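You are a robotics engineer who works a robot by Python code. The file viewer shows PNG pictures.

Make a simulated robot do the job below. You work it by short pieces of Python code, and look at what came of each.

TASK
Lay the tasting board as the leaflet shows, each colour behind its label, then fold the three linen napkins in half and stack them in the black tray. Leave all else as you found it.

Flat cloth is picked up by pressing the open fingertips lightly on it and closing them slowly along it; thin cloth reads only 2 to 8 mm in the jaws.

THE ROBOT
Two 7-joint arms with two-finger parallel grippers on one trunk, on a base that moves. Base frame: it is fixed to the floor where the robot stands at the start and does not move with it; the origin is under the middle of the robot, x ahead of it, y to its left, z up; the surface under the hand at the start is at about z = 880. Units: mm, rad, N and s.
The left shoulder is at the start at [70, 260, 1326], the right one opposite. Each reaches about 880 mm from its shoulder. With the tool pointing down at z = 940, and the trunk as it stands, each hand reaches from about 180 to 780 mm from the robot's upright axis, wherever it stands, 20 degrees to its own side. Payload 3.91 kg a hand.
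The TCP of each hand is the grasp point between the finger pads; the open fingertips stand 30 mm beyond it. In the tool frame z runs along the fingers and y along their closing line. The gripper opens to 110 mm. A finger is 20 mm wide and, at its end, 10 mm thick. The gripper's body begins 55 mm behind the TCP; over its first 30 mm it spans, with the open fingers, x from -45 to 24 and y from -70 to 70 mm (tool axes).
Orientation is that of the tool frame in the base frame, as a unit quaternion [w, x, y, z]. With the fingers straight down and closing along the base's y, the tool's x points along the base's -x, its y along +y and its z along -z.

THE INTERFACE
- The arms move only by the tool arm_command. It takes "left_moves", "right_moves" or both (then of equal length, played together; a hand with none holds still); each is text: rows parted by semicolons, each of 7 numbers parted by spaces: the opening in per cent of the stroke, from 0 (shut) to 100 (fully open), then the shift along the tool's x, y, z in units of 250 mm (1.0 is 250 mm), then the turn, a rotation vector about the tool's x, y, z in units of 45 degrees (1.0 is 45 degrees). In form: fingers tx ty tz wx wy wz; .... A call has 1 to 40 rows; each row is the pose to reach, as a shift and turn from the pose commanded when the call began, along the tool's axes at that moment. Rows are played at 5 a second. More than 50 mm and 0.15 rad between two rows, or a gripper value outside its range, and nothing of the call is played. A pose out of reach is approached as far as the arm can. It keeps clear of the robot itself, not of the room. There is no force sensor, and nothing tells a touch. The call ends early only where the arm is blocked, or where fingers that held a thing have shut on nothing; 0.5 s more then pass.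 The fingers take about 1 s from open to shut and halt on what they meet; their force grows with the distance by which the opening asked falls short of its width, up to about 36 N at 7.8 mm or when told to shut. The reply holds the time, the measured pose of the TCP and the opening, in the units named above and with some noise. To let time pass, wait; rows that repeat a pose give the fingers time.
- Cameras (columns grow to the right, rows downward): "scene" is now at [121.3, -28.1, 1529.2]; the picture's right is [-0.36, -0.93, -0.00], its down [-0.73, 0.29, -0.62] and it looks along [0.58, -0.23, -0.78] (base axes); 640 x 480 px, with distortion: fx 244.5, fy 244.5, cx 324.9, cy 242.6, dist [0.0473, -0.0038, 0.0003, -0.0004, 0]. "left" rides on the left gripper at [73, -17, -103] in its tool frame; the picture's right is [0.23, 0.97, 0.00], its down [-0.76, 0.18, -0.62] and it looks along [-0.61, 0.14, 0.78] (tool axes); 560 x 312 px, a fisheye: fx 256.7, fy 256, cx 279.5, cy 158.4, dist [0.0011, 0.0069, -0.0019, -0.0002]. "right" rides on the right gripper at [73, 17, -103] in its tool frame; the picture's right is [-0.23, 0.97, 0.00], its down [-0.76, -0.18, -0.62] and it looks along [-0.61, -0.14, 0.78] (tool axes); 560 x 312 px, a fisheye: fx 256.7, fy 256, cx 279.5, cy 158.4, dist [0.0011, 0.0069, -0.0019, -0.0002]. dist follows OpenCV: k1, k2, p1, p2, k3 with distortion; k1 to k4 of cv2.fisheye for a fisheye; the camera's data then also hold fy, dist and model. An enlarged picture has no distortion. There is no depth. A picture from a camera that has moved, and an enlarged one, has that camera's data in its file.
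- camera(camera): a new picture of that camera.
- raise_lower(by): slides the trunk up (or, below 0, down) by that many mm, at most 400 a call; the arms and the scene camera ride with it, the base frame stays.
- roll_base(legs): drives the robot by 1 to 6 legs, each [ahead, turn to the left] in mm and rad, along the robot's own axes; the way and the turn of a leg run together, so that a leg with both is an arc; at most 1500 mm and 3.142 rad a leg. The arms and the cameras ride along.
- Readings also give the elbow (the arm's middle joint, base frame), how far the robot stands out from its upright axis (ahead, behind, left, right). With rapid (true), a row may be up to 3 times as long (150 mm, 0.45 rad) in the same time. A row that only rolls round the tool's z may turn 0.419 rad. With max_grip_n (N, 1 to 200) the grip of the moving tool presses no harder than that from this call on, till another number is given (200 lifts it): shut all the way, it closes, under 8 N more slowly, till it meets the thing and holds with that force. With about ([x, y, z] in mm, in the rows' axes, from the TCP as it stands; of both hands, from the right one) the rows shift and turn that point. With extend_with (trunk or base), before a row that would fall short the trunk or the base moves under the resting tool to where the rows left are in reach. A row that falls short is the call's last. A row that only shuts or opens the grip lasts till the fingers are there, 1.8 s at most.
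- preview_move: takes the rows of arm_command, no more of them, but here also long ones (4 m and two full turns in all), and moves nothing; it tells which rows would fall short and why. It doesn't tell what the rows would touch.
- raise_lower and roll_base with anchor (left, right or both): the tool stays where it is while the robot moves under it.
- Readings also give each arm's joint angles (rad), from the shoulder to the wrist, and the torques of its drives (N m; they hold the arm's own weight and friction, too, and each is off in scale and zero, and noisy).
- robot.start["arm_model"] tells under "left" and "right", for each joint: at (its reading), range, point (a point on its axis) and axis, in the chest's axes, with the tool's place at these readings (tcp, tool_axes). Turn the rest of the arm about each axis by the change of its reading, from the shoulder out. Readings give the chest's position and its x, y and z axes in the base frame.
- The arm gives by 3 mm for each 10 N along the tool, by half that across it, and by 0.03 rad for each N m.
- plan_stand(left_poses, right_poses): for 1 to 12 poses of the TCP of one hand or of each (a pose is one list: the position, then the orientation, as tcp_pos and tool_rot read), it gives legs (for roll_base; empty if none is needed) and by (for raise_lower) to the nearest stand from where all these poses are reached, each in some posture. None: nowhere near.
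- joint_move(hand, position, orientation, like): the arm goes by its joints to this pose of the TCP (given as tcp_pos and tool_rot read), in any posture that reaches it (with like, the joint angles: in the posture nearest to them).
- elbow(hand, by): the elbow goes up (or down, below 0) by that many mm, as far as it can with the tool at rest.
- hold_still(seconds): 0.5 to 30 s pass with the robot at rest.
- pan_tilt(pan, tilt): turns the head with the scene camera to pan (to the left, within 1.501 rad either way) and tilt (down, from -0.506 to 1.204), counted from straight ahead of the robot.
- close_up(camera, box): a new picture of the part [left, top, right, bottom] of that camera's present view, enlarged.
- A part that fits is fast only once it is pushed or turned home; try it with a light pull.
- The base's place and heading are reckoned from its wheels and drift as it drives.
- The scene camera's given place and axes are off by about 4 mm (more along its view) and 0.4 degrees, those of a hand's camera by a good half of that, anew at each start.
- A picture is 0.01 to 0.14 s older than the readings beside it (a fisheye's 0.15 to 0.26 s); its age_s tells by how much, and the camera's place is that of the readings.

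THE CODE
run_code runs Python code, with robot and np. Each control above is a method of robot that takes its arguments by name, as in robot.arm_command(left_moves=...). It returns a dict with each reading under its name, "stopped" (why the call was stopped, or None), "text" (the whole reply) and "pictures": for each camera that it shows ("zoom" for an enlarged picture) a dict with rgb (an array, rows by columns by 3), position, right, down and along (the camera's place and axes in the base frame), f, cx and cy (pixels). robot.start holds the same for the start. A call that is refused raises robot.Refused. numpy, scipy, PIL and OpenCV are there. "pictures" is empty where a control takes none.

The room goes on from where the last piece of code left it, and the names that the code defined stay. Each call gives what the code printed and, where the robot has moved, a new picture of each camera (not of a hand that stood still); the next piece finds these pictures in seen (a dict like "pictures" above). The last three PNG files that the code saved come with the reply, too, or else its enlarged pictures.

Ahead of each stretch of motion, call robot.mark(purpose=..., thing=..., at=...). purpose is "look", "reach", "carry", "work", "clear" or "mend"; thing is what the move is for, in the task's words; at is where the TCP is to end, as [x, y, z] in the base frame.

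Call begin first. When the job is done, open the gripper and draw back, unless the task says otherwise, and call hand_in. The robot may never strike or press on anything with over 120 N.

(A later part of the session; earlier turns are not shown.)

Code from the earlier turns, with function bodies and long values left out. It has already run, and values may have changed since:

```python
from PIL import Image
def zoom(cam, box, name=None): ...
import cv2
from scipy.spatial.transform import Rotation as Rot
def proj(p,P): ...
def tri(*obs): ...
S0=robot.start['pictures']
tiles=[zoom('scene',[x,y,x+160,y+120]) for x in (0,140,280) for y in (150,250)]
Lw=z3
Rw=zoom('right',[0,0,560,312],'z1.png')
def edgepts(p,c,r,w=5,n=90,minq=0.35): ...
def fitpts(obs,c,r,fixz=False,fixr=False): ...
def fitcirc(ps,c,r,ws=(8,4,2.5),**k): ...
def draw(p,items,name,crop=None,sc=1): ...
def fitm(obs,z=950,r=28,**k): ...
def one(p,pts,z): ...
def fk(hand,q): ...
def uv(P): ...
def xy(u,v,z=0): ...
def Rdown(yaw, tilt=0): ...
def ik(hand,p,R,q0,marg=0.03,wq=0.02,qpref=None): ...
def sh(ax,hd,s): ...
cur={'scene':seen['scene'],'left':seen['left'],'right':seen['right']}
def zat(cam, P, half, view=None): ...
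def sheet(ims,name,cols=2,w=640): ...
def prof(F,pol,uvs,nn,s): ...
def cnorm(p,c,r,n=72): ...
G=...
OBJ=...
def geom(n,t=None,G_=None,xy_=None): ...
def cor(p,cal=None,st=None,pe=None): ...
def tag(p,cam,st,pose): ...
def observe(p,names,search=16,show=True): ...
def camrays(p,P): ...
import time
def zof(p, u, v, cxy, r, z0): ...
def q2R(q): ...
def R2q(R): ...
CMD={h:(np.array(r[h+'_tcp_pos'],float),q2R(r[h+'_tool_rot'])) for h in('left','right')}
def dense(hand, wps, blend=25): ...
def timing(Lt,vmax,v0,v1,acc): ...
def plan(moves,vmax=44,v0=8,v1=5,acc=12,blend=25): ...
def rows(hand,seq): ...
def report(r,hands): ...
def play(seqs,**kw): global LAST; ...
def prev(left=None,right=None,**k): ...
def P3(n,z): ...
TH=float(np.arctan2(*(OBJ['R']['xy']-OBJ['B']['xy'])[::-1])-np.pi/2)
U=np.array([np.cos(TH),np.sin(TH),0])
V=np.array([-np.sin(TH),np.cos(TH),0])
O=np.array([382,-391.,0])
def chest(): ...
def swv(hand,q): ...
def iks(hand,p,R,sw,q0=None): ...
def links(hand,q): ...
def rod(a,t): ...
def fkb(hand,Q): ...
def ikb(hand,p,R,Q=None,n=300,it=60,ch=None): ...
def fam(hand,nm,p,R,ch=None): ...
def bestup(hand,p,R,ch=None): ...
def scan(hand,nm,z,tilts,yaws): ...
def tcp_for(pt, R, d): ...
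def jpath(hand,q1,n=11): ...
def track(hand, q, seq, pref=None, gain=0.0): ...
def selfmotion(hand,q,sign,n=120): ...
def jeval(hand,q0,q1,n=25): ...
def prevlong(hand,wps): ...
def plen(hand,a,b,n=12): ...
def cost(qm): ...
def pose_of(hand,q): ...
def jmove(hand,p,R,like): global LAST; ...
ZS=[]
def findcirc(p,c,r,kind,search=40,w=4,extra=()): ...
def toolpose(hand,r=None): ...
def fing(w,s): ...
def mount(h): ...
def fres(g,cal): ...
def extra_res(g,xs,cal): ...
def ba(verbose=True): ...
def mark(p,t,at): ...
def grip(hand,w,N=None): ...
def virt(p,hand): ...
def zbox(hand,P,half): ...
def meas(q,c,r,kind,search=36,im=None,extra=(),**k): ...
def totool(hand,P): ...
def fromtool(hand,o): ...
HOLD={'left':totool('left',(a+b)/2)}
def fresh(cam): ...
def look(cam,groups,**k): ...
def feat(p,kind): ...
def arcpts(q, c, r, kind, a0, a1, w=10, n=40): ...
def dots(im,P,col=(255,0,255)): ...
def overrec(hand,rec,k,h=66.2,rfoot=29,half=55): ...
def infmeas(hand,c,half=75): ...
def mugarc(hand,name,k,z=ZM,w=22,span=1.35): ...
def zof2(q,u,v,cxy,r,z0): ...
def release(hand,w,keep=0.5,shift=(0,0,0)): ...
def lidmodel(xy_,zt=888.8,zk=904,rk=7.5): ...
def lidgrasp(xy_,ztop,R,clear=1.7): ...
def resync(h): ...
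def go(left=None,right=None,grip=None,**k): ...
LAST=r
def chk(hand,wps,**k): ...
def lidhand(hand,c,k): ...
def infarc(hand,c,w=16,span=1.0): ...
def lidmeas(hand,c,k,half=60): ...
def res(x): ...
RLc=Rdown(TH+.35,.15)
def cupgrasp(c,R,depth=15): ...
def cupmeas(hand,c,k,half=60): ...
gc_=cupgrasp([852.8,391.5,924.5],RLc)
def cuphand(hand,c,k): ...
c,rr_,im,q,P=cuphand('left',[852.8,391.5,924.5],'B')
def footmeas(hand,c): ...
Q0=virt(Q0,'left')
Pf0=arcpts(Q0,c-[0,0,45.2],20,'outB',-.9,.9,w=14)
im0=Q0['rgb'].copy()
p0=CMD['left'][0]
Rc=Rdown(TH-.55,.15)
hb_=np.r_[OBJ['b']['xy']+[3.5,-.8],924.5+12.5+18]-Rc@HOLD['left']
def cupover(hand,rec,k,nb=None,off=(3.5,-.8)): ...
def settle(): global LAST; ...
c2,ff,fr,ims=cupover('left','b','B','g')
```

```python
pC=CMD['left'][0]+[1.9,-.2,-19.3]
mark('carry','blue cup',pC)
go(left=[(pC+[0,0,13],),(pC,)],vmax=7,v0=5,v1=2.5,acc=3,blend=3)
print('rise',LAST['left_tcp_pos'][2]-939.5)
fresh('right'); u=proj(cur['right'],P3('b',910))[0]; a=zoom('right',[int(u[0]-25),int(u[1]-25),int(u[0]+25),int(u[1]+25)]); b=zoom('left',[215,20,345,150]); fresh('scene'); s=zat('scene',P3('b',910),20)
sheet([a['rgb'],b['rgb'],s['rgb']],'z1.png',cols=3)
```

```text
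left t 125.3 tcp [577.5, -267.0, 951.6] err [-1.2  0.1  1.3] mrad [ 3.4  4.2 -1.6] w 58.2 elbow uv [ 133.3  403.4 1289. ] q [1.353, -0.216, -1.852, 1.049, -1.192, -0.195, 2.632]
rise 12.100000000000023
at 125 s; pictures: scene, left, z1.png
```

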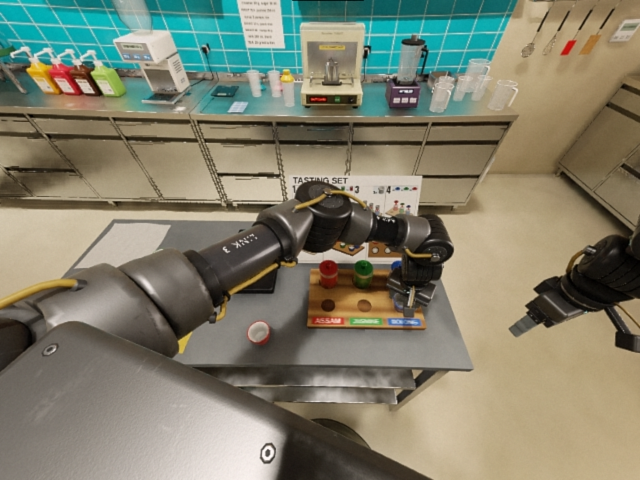

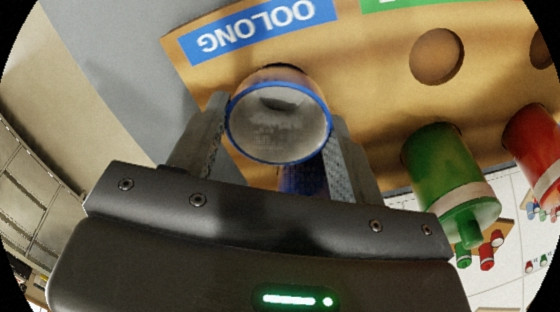

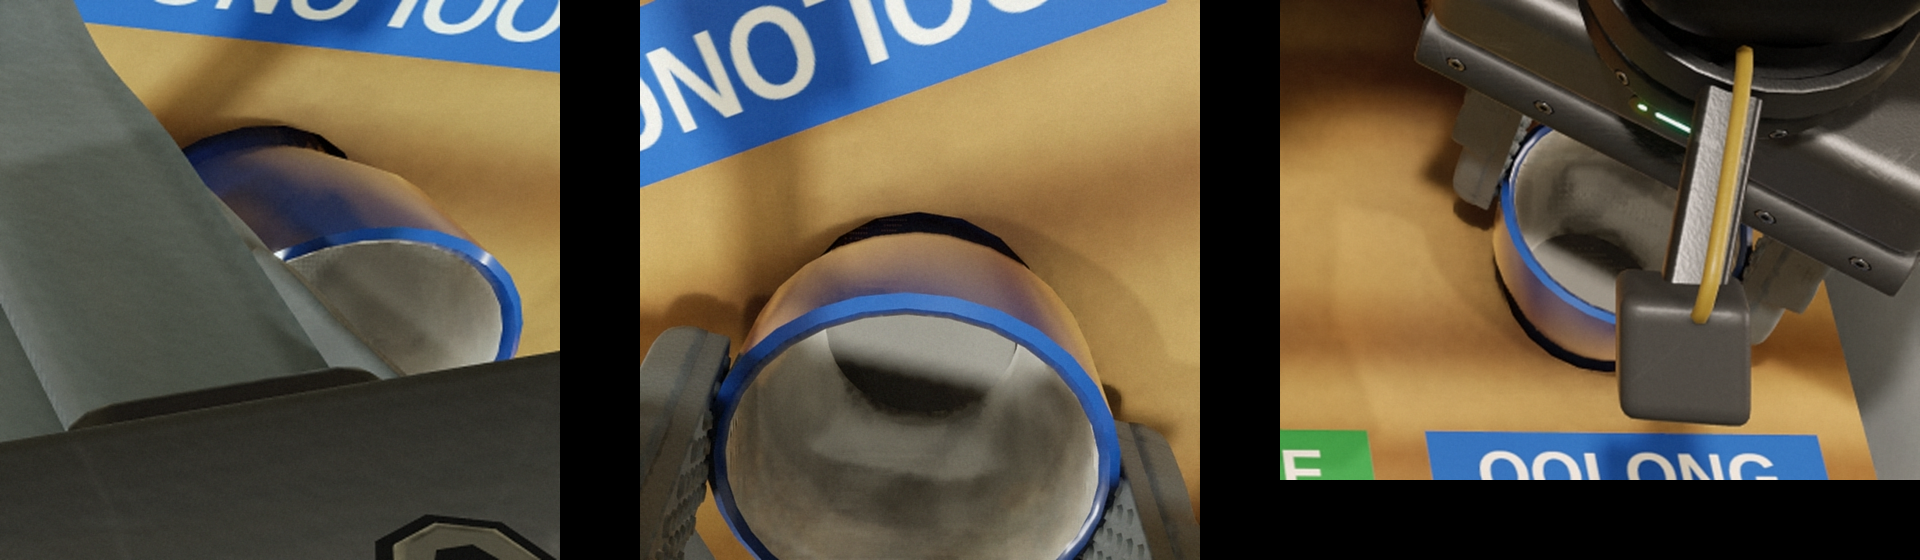

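```python
mark('clear','blue cup',CMD['left'][0]+[0,0,40])
release('left',78,keep=.5)
p0=CMD['left'][0]
gc_=cupgrasp(np.r_[OBJ['gc']['xy']+[1,2.5],925],RLc); hc=gc_+[0,0,45]
mark('reach','green cup',hc)
go(left=[(p0+[0,0,42],),(xy(160,500,1000),Rdown(TH-.4,.15)),(hc+[0,0,12],RLc,80),(hc,)],blend=30,v1=3)
a,b,im=cupmeas('left',np.r_[OBJ['gc']['xy']+[1,2.5],924],'G'); fresh('scene'); s=zat('scene',P3('g',920),45)
sheet([im,s['rgb']],'z1.png')
```

```text
left t 126.0 tcp [577.6, -267.3, 951.4] err [-1.1 -0.2  0.3] mrad [ 3.4  4.2 -1.6] w 78.3 elbow uv [ 133.3  403.4 1289. ] q [1.353, -0.218, -1.854, 1.049, -1.192, -0.195, 2.632]
left t 131.0 tcp [904.9, 471.5, 984.1] err [ 1.3 -0.7 -0.5] mrad [-4.6  3.2 -3.1] w 78.3 elbow uv [  81.5  913.7 1345. ] q [1.422, 1.276, -1.943, 1.056, -0.967, 0.133, 2.115]
  n 64 free z [905.2 473.8 920.5] 0.08 fixed z [902.8 473.7 924. ] 0.35 guess [905.8 472.5 924. ]
at 131 s; pictures: scene, left, z1.png
```

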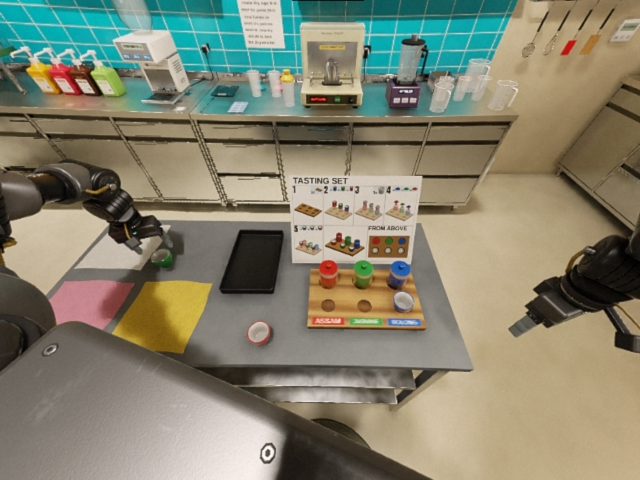

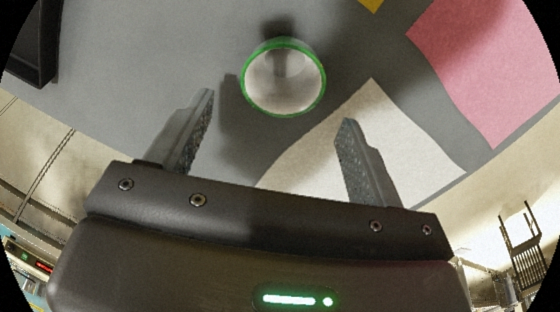

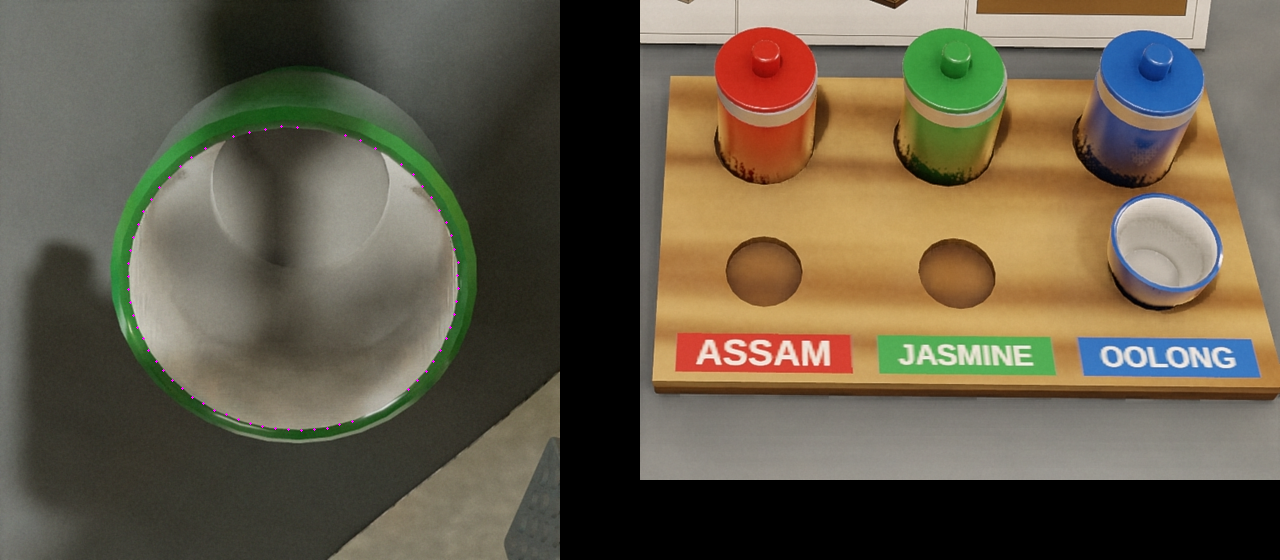

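```python
SOFT=[False]
def timing(Lt,vmax,v0,v1,acc):
    s=Lt*(1-np.linspace(1,0,600)**2); v=np.minimum(vmax,np.minimum(np.sqrt(v0**2+2*acc*s),np.sqrt(v1**2+2*acc*(Lt-s))))
    if SOFT[0]: v=np.minimum(v,0.45+1.25*(Lt-s))
    t=np.r_[0,np.cumsum(np.diff(s)/((v[1:]+v[:-1])/2))]; return s,t
def gos(**k):
    SOFT[0]=True
    try: return go(**k)
    finally: SOFT[0]=False
def cupcarry(name,c,k,rec,via,nb,Rg,Rc,off):
    g=cupgrasp(c,Rg); mark('reach',name,g)
    go(left=[(g,None,77)],vmax=24); grip('left',0,12); assert 56<LAST['left_width']<61
    zp=LAST['left_tcp_pos'][2]; c1,r1,im0,q,P=cuphand('left',c,k); c1=(c1+fitpts([(q,P)],c1,G['r_cup'],fixr=True)[0])/2
    assert np.linalg.norm(c1-c)<4
    HOLD['left']=totool('left',c1); p0=CMD['left'][0]
    h=np.r_[OBJ[rec]['xy']+off,c1[2]+12+17]-Rc@HOLD['left']; mark('carry',name,h)
    gos(left=[(p0+[0,0,55],)]+via+[(h+[0,0,22]-4*U,Rc),(h,)],blend=30)
    c2,ff,fr,ims=cupover('left',rec,k,nb,off); sheet([im0]+ims,'z1.png',cols=3); return zp,c2,ff,fr
zp,c2,ff,fr=cupcarry('green cup',np.array([905,473.8,924.5]),'G','g',[(xy(158,540,1000),Rdown(TH-.4,.15))],'r',RLc,Rdown(TH-.55,.15),(4.5,-1.2))
```

```text
left t 132.0 tcp [903.1, 473.2, 938.9] err [ 0.3 -0.3 -0.2] mrad [-2.6  1.3 -1. ] w 78.3 elbow uv [  91.   902.4 1321. ] q [1.279, 1.22, -1.936, 0.976, -0.84, 0.176, 2.138]
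left t 133.9 tcp [903.6, 472.9, 938.6] err [ 0.8 -0.6 -0.5] mrad [-2.8  3.3 -1. ] w 59.1 elbow uv [  91.2  901.5 1320. ] q [1.278, 1.216, -1.934, 0.974, -0.843, 0.178, 2.136]
cup (array([906.3, 474.5, 924.5]), np.float64(27.691395141569195), 0.06355492351338654) free (array([905.2, 474.1, 925.9]), np.float64(27.334346013173747), 0.06219599448021462) outer (array([907.4, 474.8, 924.5]), np.float64(28.957158785308113), 0.06402953304170467)
left t 138.8 tcp [599.6, -159.9, 968.9] err [-0.9 -0.5  0.8] mrad [-0.1  1.3  0.2] w 59.1 elbow uv [ 191.6  504.6 1312. ] q [1.426, 0.087, -1.887, 1.585, -1.199, -0.293, 2.847]
cup (array([ 602.8, -161.2,  954.2]), np.float64(27.504759578497662), 0.09696106489683132) free (array([ 602.3, -160.8,  954.9]), np.float64(27.334346013173747), 0.09690600383236436) outer (array([ 602. , -160.3,  954.2]), np.float64(30.958859602362374), 0.2011823020989123)
foot (array([ 602.2, -160.6,  909. ]), 20, 0.03149917449786699)
recess (array([ 602.1, -161.2,  898.3]), 21.65, 0.0497200048387505) free r (array([ 601.9, -161. ,  898.3]), np.float64(21.49275072071353), 0.03900199189801157) global [ 598.4 -160. ]
neighbour [621.4 -52.3]
  n 71 free z [624.5 -54.4 897.9] 0.07 fixed z [624.3 -54.6 898.3] 0.07 guess [625.9 -53.5 898.3]
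at 139 s; pictures: scene, left, z1.png
```

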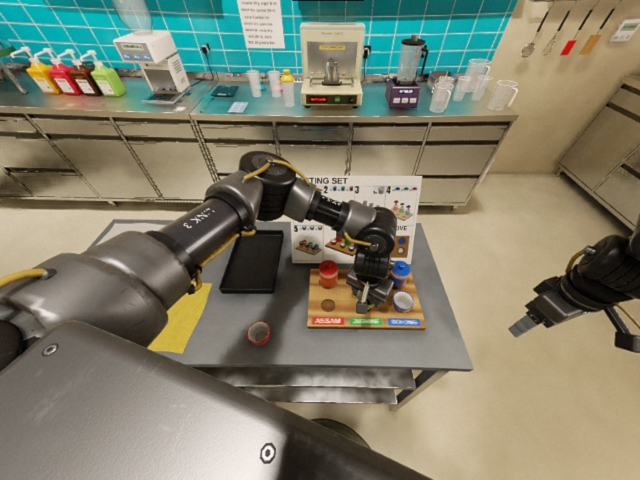

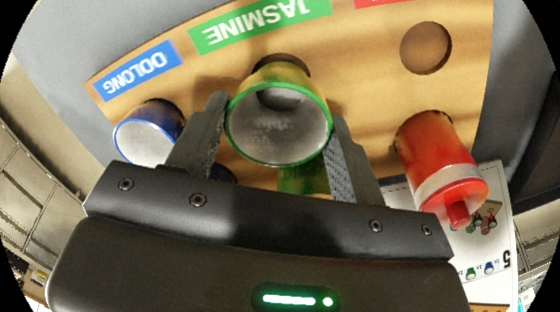

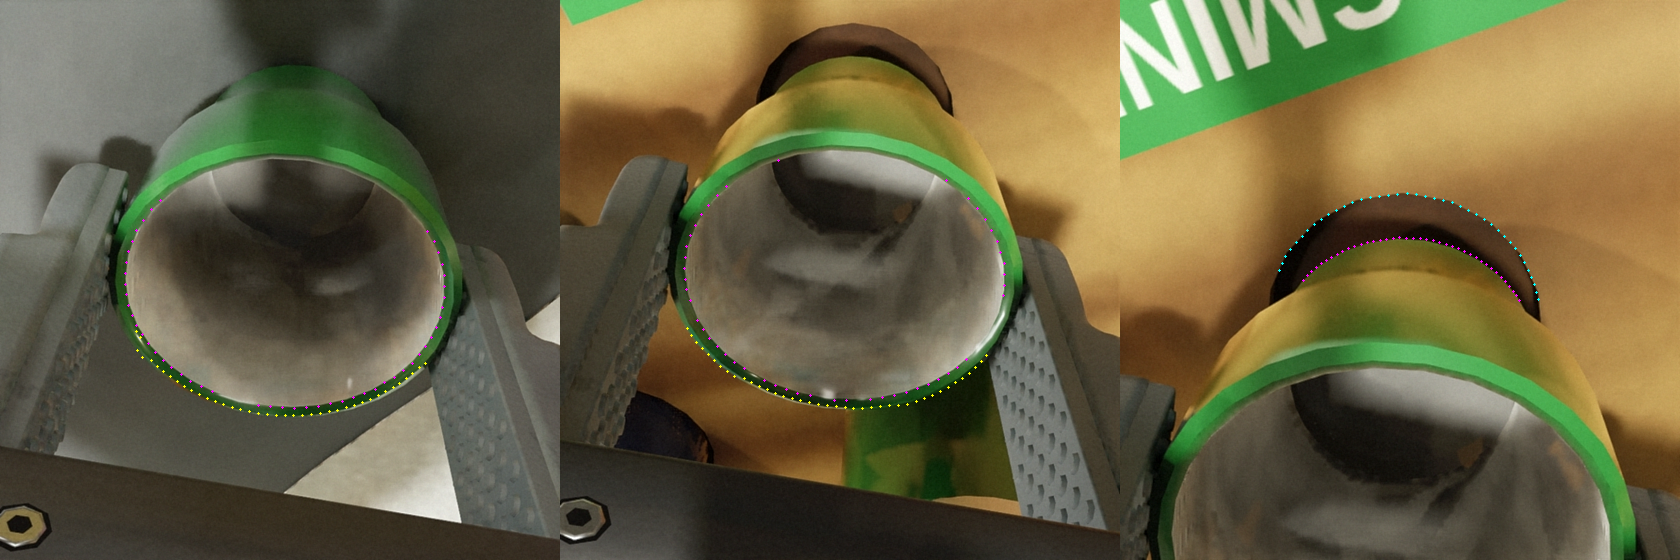

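```python
pC=CMD['left'][0]+[-.1,-.4,-19.2]
mark('carry','green cup',pC)
go(left=[(pC,)],vmax=7,v0=5,v1=2.5,acc=3,blend=3)
print('rise',LAST['left_tcp_pos'][2]-zp)
b=zoom('left',[215,20,345,150]); fresh('scene'); s=zat('scene',P3('g',910),20)
sheet([b['rgb'],s['rgb']],'z1.png',cols=3)
for y in(-.55,-.9,-1.3):
    for t in(0,.1): print(y,t,[round(float(bestup('left',P3('rc',z),Rdown(TH+y,t))[1]),2) for z in(939,975,995)],round(float(bestup('left',P3('r',951),Rdown(TH+y,t))[1]),2))
```

```text
left t 139.9 tcp [599.4, -159.8, 950.0] err [-1.   0.   1.1] mrad [-0.1  1.3  0.2] w 59.1 elbow uv [ 187.9  502.8 1298. ] q [1.389, 0.08, -1.902, 1.546, -1.171, -0.316, 2.813]
rise 11.399999999999977
-0.55 0 [0.21, 0.11, 0.06] 0.24
-0.55 0.1 [0.18, 0.08, 0.03] 0.21
-0.9 0 [0.22, 0.13, 0.08] 0.44
-0.9 0.1 [0.19, 0.09, 0.04] 0.47
-1.3 0 [0.22, 0.13, 0.08] 0.44
-1.3 0.1 [0.2, 0.11, 0.06] 0.48
at 140 s; pictures: scene, left, z1.png
```

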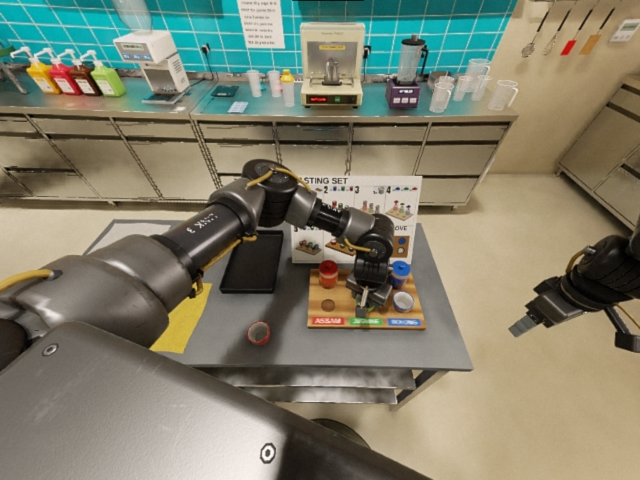

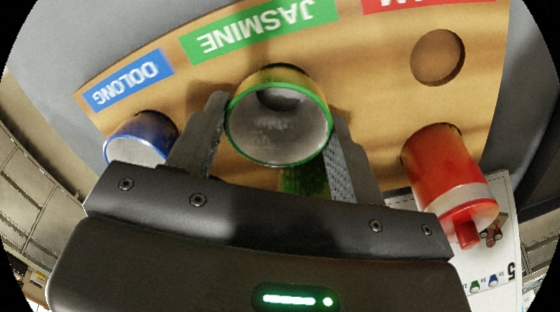

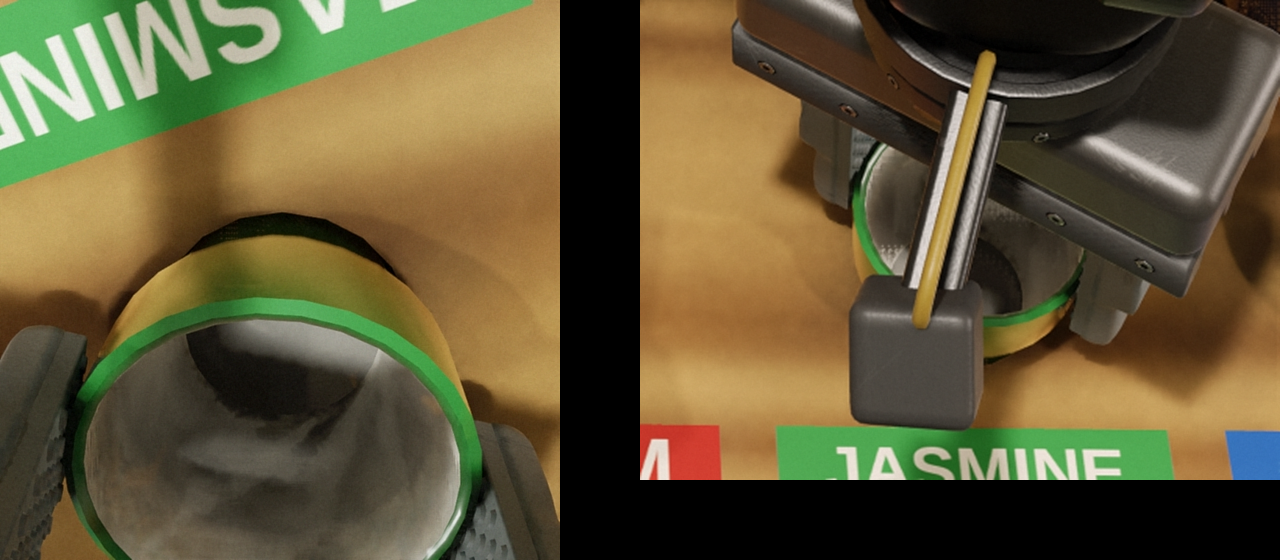

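```python
mark('clear','green cup',CMD['left'][0]+[0,0,40])
release('left',78,keep=.5)
p0=CMD['left'][0]; RLd=Rdown(TH-.85,0)
gc_=cupgrasp(np.r_[OBJ['rc']['xy']+[2,-1.5],924.5],RLd); hc=gc_+[0,0,38]
mark('reach','red cup',hc)
gos(left=[(p0+[0,0,40],),(hc+[0,0,4],RLd,80),(hc,)],blend=22)
a,b,im=cupmeas('left',np.r_[OBJ['rc']['xy']+[2,-1.5],924.5],'R'); fresh('scene'); s=zat('scene',P3('g',920),45)
sheet([im,s['rgb']],'z1.png')
```

```text
left t 140.8 tcp [599.5, -160.1, 949.8] err [-0.9 -0.3  0.3] mrad [-0.1  1.3  0.2] w 78.1 elbow uv [ 187.9  502.8 1298. ] q [1.389, 0.08, -1.902, 1.546, -1.171, -0.314, 2.812]
left t 143.5 tcp [572.8, 151.3, 977.8] err [0.  0.7 0.5] mrad [0.  0.  1.5] w 81.1 elbow uv [ 184.3  765.8 1316. ] q [1.408, 0.785, -2.023, 2.393, -1.248, -0.489, 2.613]
  n 72 free z [574.1 149.2 919.6] 0.05 fixed z [572.1 150.2 924.5] 0.71 guess [572.8 150.6 924.5]
at 144 s; pictures: scene, left, z1.png
```

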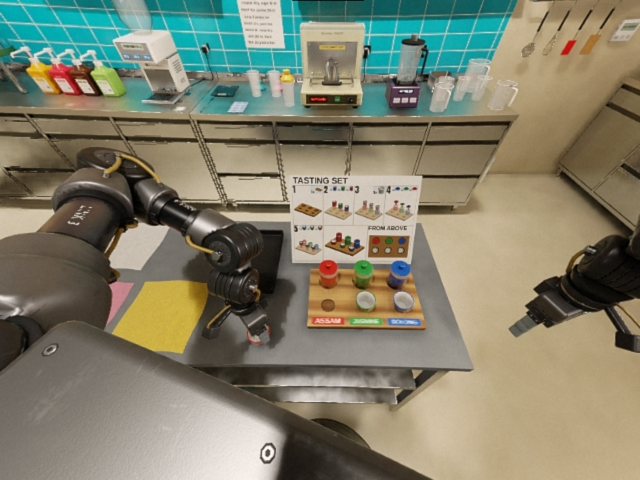

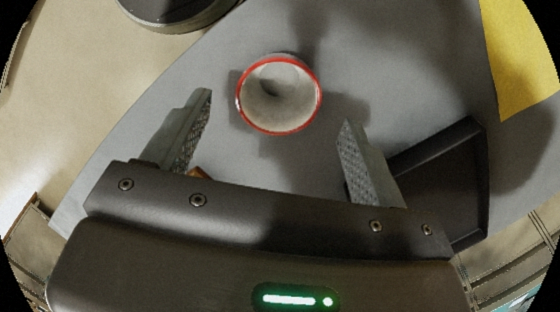

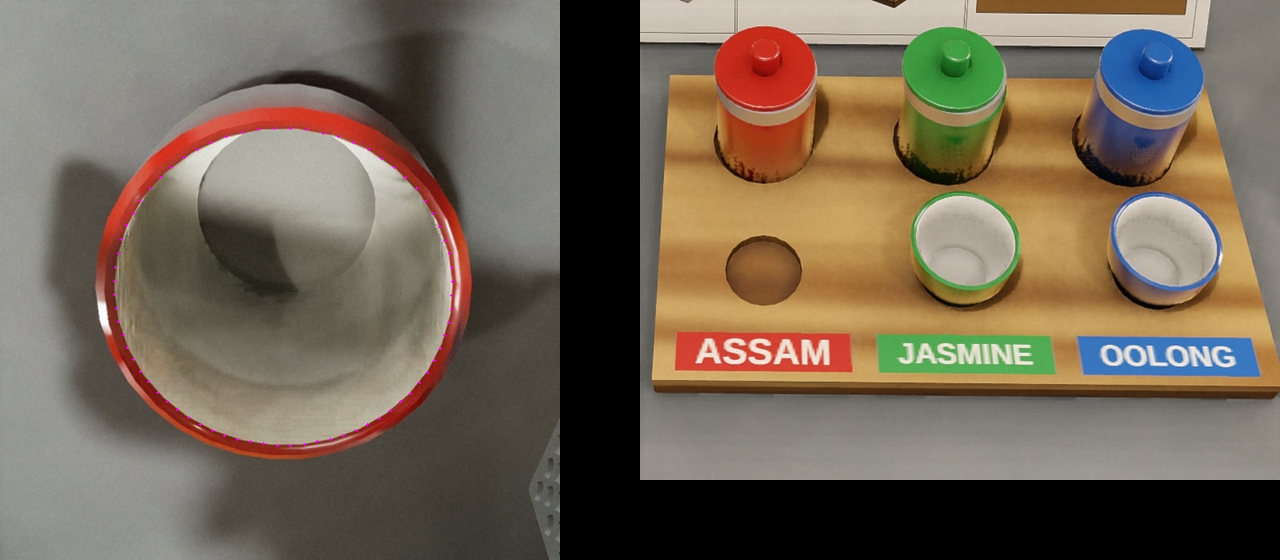

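```python
def cupcarry(name,c,k,rec,via,nb,Rg,Rc,off,up=55):
    g=cupgrasp(c,Rg); mark('reach',name,g)
    go(left=[(g,Rg,77)],vmax=24); grip('left',0,12); assert 55<LAST['left_width']<61
    zp=LAST['left_tcp_pos'][2]; c1,r1,im0,q,P=cuphand('left',c,k)
    assert np.linalg.norm(c1-c)<4
    HOLD['left']=totool('left',c1); p0=CMD['left'][0]
    h=np.r_[OBJ[rec]['xy']+off,c1[2]+12+17]-Rc@HOLD['left']; mark('carry',name,h)
    gos(left=[(p0+[0,0,up],)]+via+[(h+[0,0,12]-3*U,Rc),(h,)],blend=18)
    c2,ff,fr,ims=cupover('left',rec,k,nb,off); sheet([im0]+ims,'z1.png',cols=3); return zp,c2,ff,fr
zp,c2,ff,fr=cupcarry('red cup',np.array([573.,149.8,923.5]),'R','r',[],None,Rdown(TH-.85,.12),Rdown(TH-.65,.12),(3.3,-2),up=38)
```

```text
left t 144.6 tcp [572.2, 151.7, 938.5] err [0.1 0.4 0.3] mrad [ 4.   1.6 -2.2] w 78.1 elbow uv [ 161.4  796.7 1279. ] q [1.248, 0.864, -1.998, 2.33, -1.096, -0.695, 2.391]
left t 146.3 tcp [572.3, 151.5, 938.4] err [0.2 0.2 0.2] mrad [ 6.1  5.1 -2.3] w 58.9 elbow uv [ 161.6  795.8 1279. ] q [1.248, 0.862, -1.998, 2.33, -1.098, -0.693, 2.391]
cup (array([573.3, 149.9, 923.5]), np.float64(27.324990980655603), 0.07755093837937466) free (array([573.3, 149.8, 923.5]), np.float64(27.334346013173747), 0.07811523531722386) outer (array([574.2, 149.6, 923.5]), np.float64(29.26619556880378), 0.048010407175235414)
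left t 149.0 tcp [622.9, -52.6, 967.6] err [-0.3  0.4  0.4] mrad [-3.2  2.7 -0.8] w 58.9 elbow uv [ 211.2  610.  1311. ] q [1.421, 0.372, -1.899, 1.878, -1.194, -0.356, 2.731]
cup (array([624.6, -54.2, 952.5]), np.float64(27.36914952649461), 0.11371450652648107) free (array([624.5, -54.1, 952.6]), np.float64(27.334346013173747), 0.11271220514773361) outer (array([623.9, -52.7, 952.5]), np.float64(31.21641809711723), 0.09622696938750863)
foot (array([624.2, -53.7, 907.3]), 20, 0.030980146314290025)
recess (array([624.7, -52.8, 898.3]), 21.65, 0.04721745652914322) free r (array([624.6, -52.7, 898.3]), np.float64(21.550958884985572), 0.04815981067155484) global [621.4 -52.3]
at 149 s; pictures: scene, left, z1.png
```

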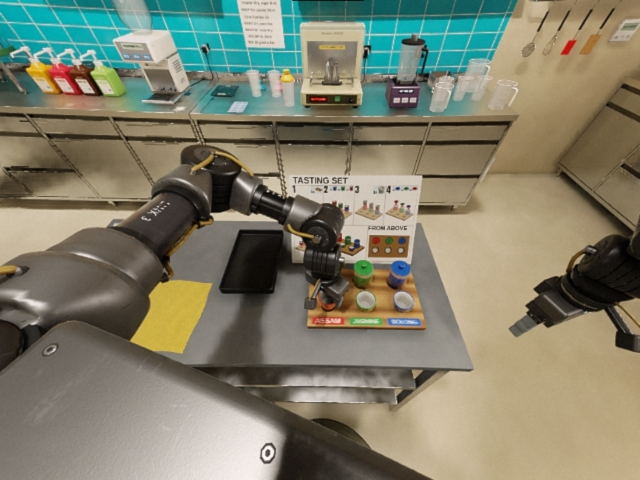

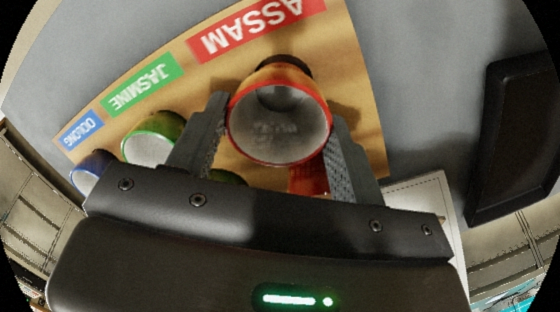

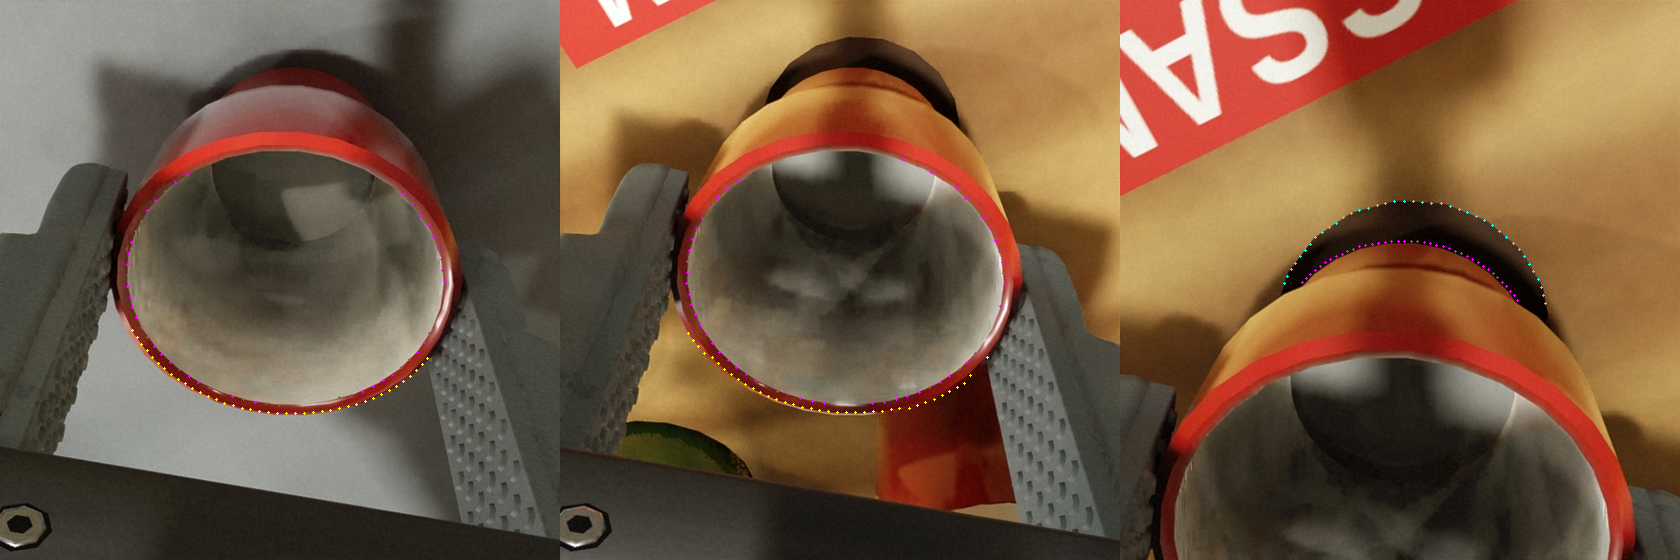

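```python
pC=CMD['left'][0]+[.4,.9,-17.6]
mark('carry','red cup',pC)
go(left=[(pC+[0,0,12],),(pC,)],vmax=7,v0=5,v1=2.5,acc=3,blend=3)
print('rise',LAST['left_tcp_pos'][2]-zp)
b=zoom('left',[215,20,345,150]); fresh('scene'); s=zat('scene',P3('r',910),20)
sheet([b['rgb'],s['rgb']],'z1.png',cols=3)
def orthouv(ps,z,u0,u1,v0,v1,s=1.0,grid=50,name=None):
    # table frame: up = away from the front edge, left = left
    H=int((u1-u0)*s); W=int((v1-v0)*s)
    A,B=np.meshgrid(u1-np.arange(H)/s,v1-np.arange(W)/s,indexing='ij'); P=O+A.reshape(-1,1)*U+B.reshape(-1,1)*V+[0,0,z]
    out=np.zeros((H,W,3),np.uint8)
    for p in ps:
        w=proj(p,P).reshape(H,W,2).astype(np.float32); im=cv2.remap(p['rgb'],w[...,0],w[...,1],cv2.INTER_CUBIC); h_,w_=p['rgb'].shape[:2]
        ok=(w[...,0]>=1)&(w[...,0]<w_-2)&(w[...,1]>=1)&(w[...,1]<h_-2); out[ok]=im[ok]
    raw=out.copy(); ov=out.copy()
    if grid:
        us=np.arange(np.ceil(u0/grid)*grid,u1,grid); vs=np.arange(np.ceil(v0/grid)*grid,v1,grid)
        for x in us: r=int(round((u1-x)*s)); cv2.line(ov,(0,r),(W,r),(0,255,255),1)
        for y in vs: c=int(round((v1-y)*s)); cv2.line(ov,(c,0),(c,H),(0,255,255),1)
        out=cv2.addWeighted(out,.75,ov,.25,0)
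        for x in us: cv2.putText(out,str(int(x)),(2,int((u1-x)*s)-2),0,.38,(0,255,255),1)
        for y in vs: cv2.putText(out,str(int(y)),(int((v1-y)*s)+1,10),0,.38,(0,255,255),1)
    if name: Image.fromarray(out).save(name)
    return raw
SG=tag(dict(seen['scene']) if False else dict(cur['scene']),'scene',1,'s16')
old=[p for p in ZS if p['pose']=='l15']
orthouv([cor(tag(dict(S0['scene']),'scene',0,'s0'))]+[cor(tag(t,'scene',0,'s0')) for t in tiles[:2]],880,-40,600,480,1380,s=1.3,name='z2.png');
orthouv([cor(dict(old[0],pose='l18'))],880,-40,600,480,1380,s=1.3,name='z3.png');
```

```text
left t 150.1 tcp [622.7, -52.2, 951.0] err [-0.9 -0.1  1.4] mrad [-3.2  2.6 -1.6] w 58.9 elbow uv [ 209.   610.6 1298. ] q [1.386, 0.368, -1.908, 1.843, -1.168, -0.38, 2.693]
rise 12.600000000000023
at 150 s; pictures: scene, left, z1.png, z2.png, z3.png
```

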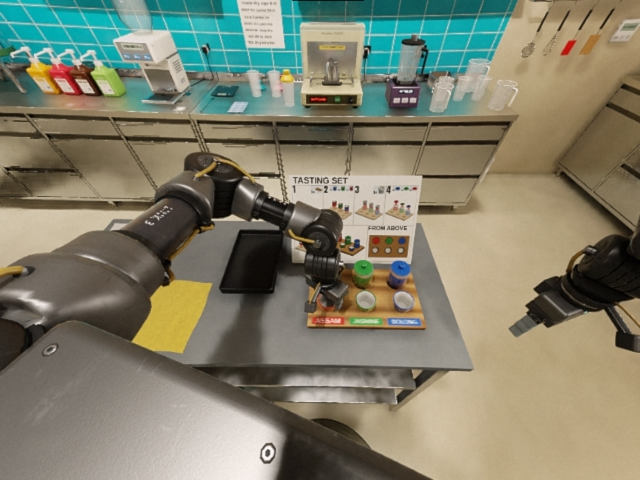

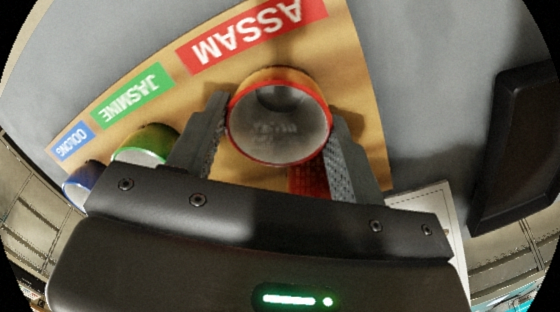

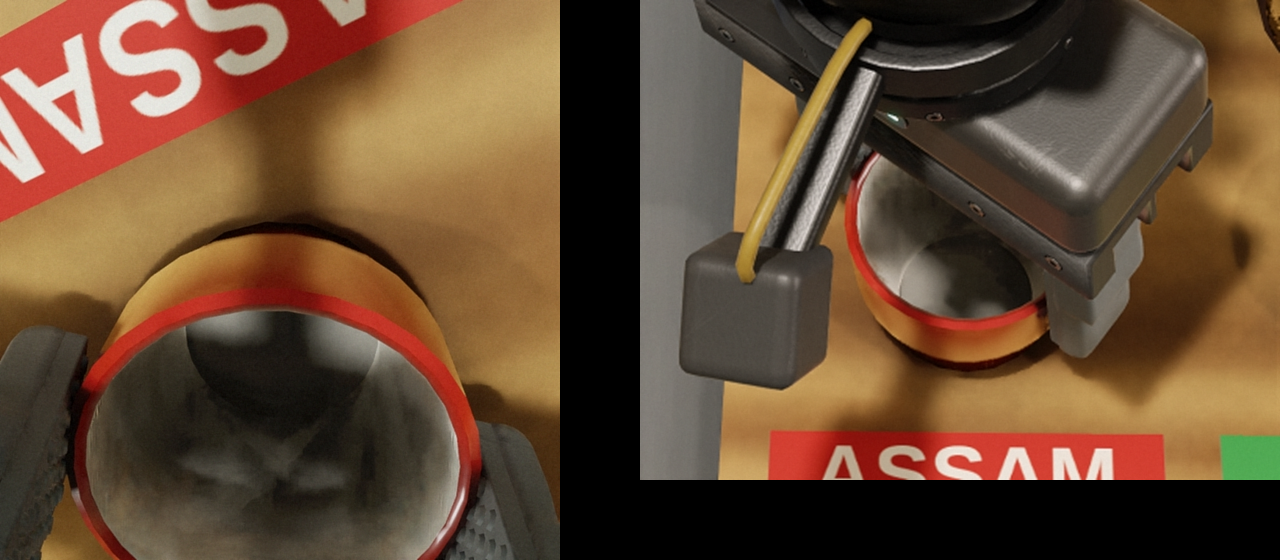

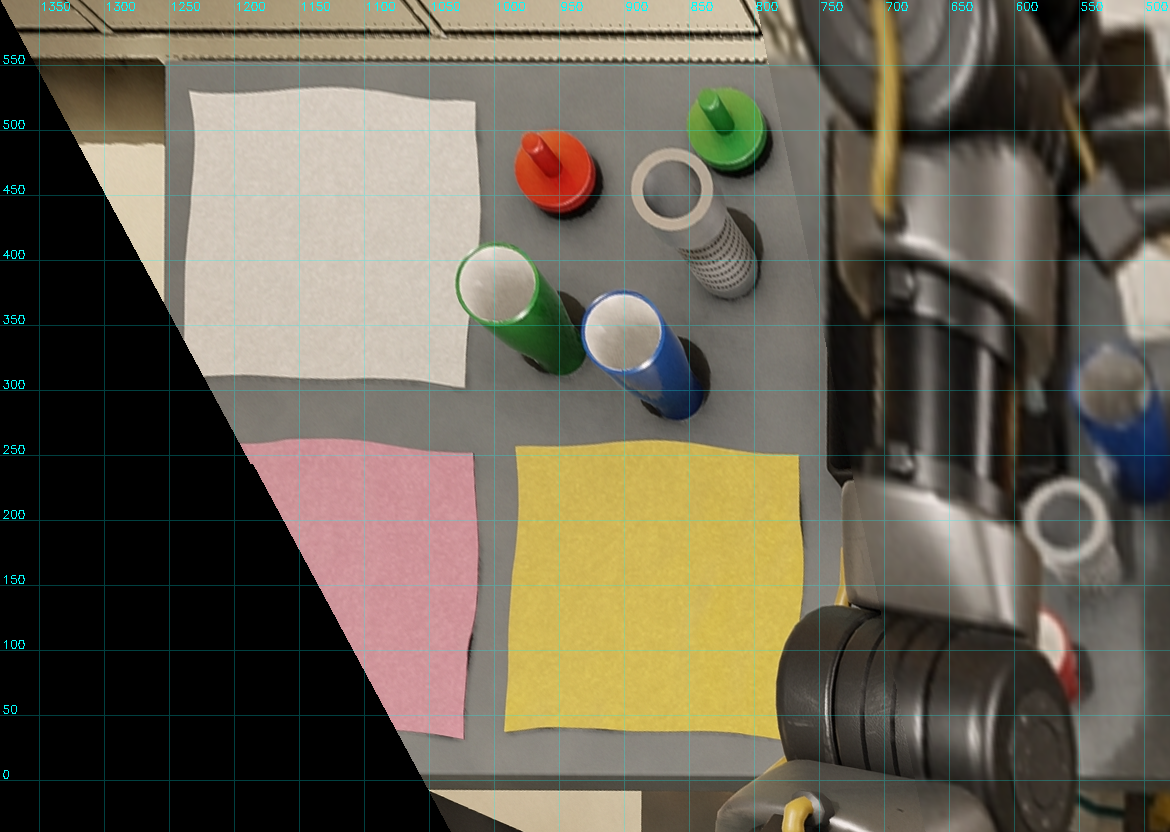

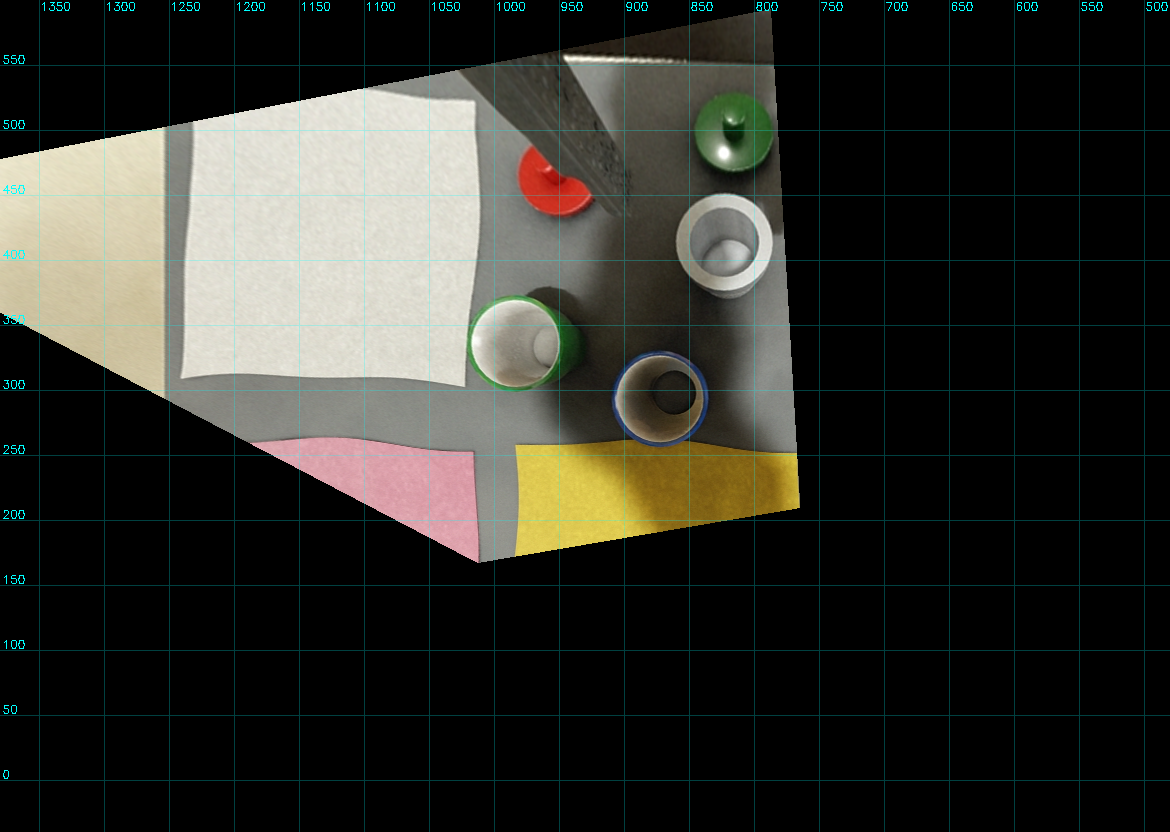

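```python
def Rtool(yaw,psi=0,phi=0):
    # yaw in the table frame; psi leans the fingers toward +u, phi toward -v
    return Rot.from_rotvec(-U*phi).as_matrix()@Rot.from_rotvec(-V*psi).as_matrix()@Rdown(TH+yaw,0)
def tip(u,v,z,R): return xy(u,v,z)-R[:,2]*29.8
print(Rtool(np.pi,.3,0)[:,2]@U,Rtool(np.pi,0,.3)[:,2]@V)
def chs(ua,va,h,dz): return xy(ua,va,1325.8+dz),Rot.from_euler('z',TH+h).as_matrix()
SEED=np.array([[1.5,a,b,c,-1.1,d,e] for a in(0,.6) for b in(-1.7,-2.2) for c in(.8,1.8) for d in(-.2,) for e in(-1.5,0,2)])
def segd(a,b,c,d):
    A=a+np.linspace(0,1,12)[:,None]*(b-a); B=c+np.linspace(0,1,12)[:,None]*(d-c); return np.linalg.norm(A[:,None]-B[None],axis=2).min()
def caps(hand,q,ch):
    t,R,P,A=fkb(hand,q[None]); P=P[0]@ch[1].T+ch[0]; t=ch[1]@t[0]+ch[0]; R=ch[1]@R[0]
    return [(P[3],P[4],50),(P[4],P[5],60),(P[5],t-R[:,2]*110,48),(t-R[:,2]*75+R[:,1]*40-R[:,0]*10,t-R[:,2]*75-R[:,1]*40-R[:,0]*10,38),(t+R@[75,0,-105],t+R@[40,0,-140],26)]
def pair(ch,L,Rr):
    ql,ml=bestup('left',*L,ch=ch); qr,mr=bestup('right',*Rr,ch=ch)
    g=min(segd(a[0],a[1],b[0],b[1])-a[2]-b[2] for a in caps('left',ql,ch) for b in caps('right',qr,ch)) if ql is not None and qr is not None else -99
    return round(float(ml),2),round(float(mr),2),int(g)
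def P_(u,v,z,psi=0,phi=0,yaw=np.pi): R=Rtool(yaw,psi,phi); return tip(u,v,z,R),R
t0=time.time()
for va in(760,800,840):
  for h in(0,.12,.25):
    for dz in(-50,):
        ch=chs(-305,va,h,dz)
        print(va,h,dz,'pick',pair(ch,P_(55,878,880),P_(239,878,880)),'start',pair(ch,P_(255,600,995,.25,.6),P_(439,600,995,.25,.3)),'end',pair(ch,P_(255,692,892,.25,.3),P_(439,692,892,.25,.1)))
print(time.time()-t0)
```

```text
0.2955202066613395 -0.2955202066613395
760 0 -50 pick (0.31, -1.0, -99) start (0.41, -1.0, -99) end (0.43, -1.0, -99)
760 0.12 -50 pick (0.41, 0.15, 35) start (0.25, 0.24, 36) end (0.29, 0.25, 14)
760 0.25 -50 pick (0.36, 0.33, 35) start (0.07, 0.24, 36) end (0.11, 0.4, 30)
800 0 -50 pick (0.38, 0.08, 28) start (0.3, 0.19, 10) end (0.34, -1.0, -99)
800 0.12 -50 pick (0.37, 0.27, 35) start (0.14, 0.26, 36) end (0.17, 0.38, 27)
800 0.25 -50 pick (0.28, 0.4, 35) start (-1.0, 0.23, -99) end (-1.0, 0.41, -99)
840 0 -50 pick (0.38, 0.21, 35) start (0.19, 0.25, 19) end (0.22, 0.13, -14)
840 0.12 -50 pick (0.29, 0.36, 35) start (0.01, 0.26, 36) end (0.05, 0.39, 30)
840 0.25 -50 pick (0.19, 0.41, 35) start (-1.0, 0.26, -99) end (-1.0, 0.4, -99)
1.7460699081420898
at 150 s; pictures: none, as the robot has not moved
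```

```python
for va,h in((780,.14),(795,.1)):
  for dz in(0,-50,-90):
    ch=chs(-310,va,h,dz)
    print(va,h,dz,'pick',pair(ch,P_(55,878,880),P_(239,878,880)),'up',pair(ch,P_(100,830,1020,.1),P_(284,830,1020,.1)),'start',pair(ch,P_(255,600,995,.25,.6),P_(439,600,995,.25,.3)),'end',pair(ch,P_(255,692,892,.25,.3),P_(439,692,892,.25,.1)),
      'drag',[round(float(bestup('left',*P_(u_,v_,880,yaw=y),ch=ch)[1]),2) for u_,v_,y in((322,1127,np.pi),(322,1032,np.pi),(52,1127,np.pi),(147,1032,-np.pi/2),(147,782,-np.pi/2),(52,782,np.pi))])
```

```text
780 0.14 0 pick (0.39, 0.21, 35) up (0.32, 0.35, 34) start (0.16, 0.29, 36) end (0.19, 0.2, 17) drag [0.24, 0.31, 0.43, 0.41, 0.2, 0.21]
780 0.14 -50 pick (0.4, 0.23, 35) up (0.32, 0.35, 34) start (0.16, 0.25, 36) end (0.2, 0.33, 24) drag [0.32, 0.36, 0.37, 0.42, 0.21, 0.2]
780 0.14 -90 pick (0.37, 0.25, 35) up (0.35, 0.35, 34) start (0.16, 0.22, 36) end (0.2, 0.36, 24) drag [0.33, 0.35, 0.3, 0.41, 0.2, 0.21]
795 0.1 0 pick (0.39, 0.2, 35) up (0.31, 0.34, 34) start (0.17, 0.27, 36) end (0.2, 0.07, 1) drag [0.39, 0.36, 0.42, 0.42, 0.21, 0.21]
795 0.1 -50 pick (0.4, 0.22, 35) up (0.32, 0.33, 34) start (0.18, 0.24, 36) end (0.21, 0.26, 13) drag [0.34, 0.38, 0.32, 0.41, 0.22, 0.2]
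795 0.1 -90 pick (0.37, 0.23, 35) up (0.35, 0.34, 34) start (0.18, 0.22, 34) end (0.21, 0.34, 16) drag [0.35, 0.36, 0.25, 0.42, 0.21, 0.21]
at 150 s; pictures: none, as the robot has not moved
```

```python
p0=CMD['left'][0]; up=p0+[0,0,145]-25*U
mark('clear','red cup',up)
release('left',78,keep=.5)
p0=CMD['left'][0]
go(left=[(p0+[0,0,45],None,78),(up,Rdown(TH-1.3,0),45)])
fresh('scene'); Bd=zat('scene',P3('g',930),50); Image.fromarray(Bd['rgb']).save('z1.png')
c_,C_=chest(); hd=np.arctan2(C_[1,0],C_[0,0]); tgt=xy(-310,780); d=tgt[:2]-c_[:2]; back=np.arctan2(-d[1],-d[0])
legs=[[0,float(back-hd)],[-float(np.linalg.norm(d)),0],[0,float(TH+.15-back)]]; print(uv(c_),legs)
```

```text
left t 150.9 tcp [622.9, -52.4, 950.8] err [-0.7 -0.3  0.3] mrad [-3.2  2.6 -1.6] w 77.8 elbow uv [ 209.   610.6 1298. ] q [1.386, 0.368, -1.908, 1.845, -1.168, -0.382, 2.695]
left t 153.3 tcp [598.9, -46.6, 1095.2] err [-0.3  0.4  0.6] mrad [-0.2  5.7 -2.7] w 51.0 elbow uv [ 208.9  592.1 1444. ] q [1.789, 0.321, -1.944, 2.068, -1.204, 0.042, 2.321]
[-314.8  402.4 1375.6] [[0, -1.2463122428261464], [-377.6197363714646, 0], [0, 1.7335115976481696]]
at 153 s; pictures: scene, left, z1.png
```

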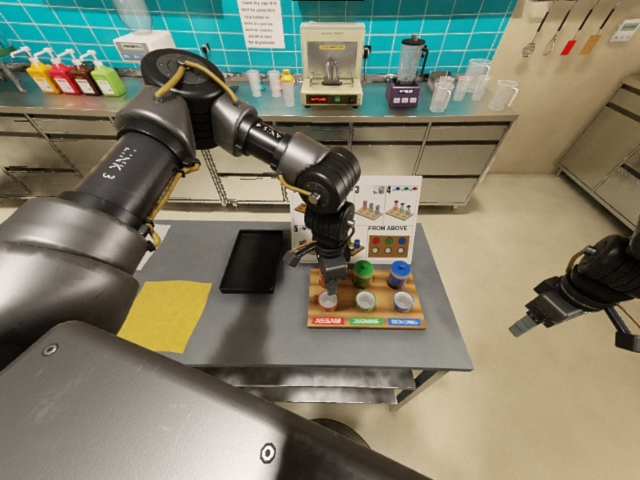

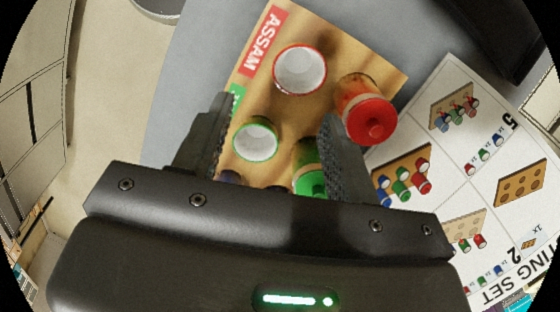

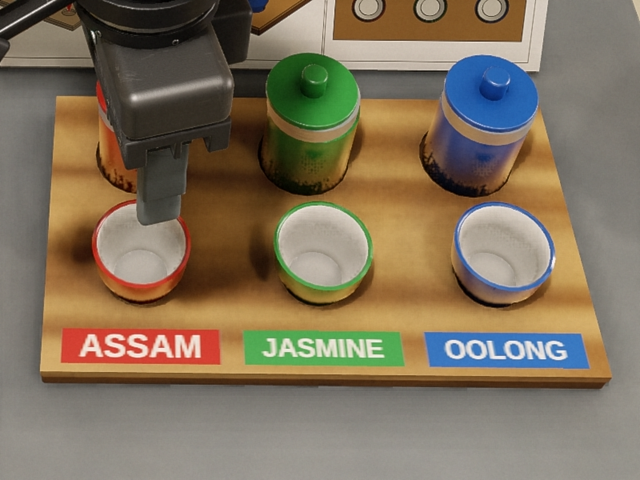

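```python
wl_=zoom('left',[0,0,560,312]); wr_=zoom('right',[0,0,560,312]); fresh('left'); fresh('right')
olds=[Rw,Lw]+[p for p in ZS if p['pose'] in('r14',)][:2]
orthouv([S0['scene']]+olds+[cur['right'],cur['left'],wr_,wl_],0,-1500,600,-900,1900,s=.42,grid=200,name='z1.png');
sheet([wl_['rgb'],wr_['rgb']],'z2.png')
```

```text
at 153 s; pictures: z1.png, z2.png
```

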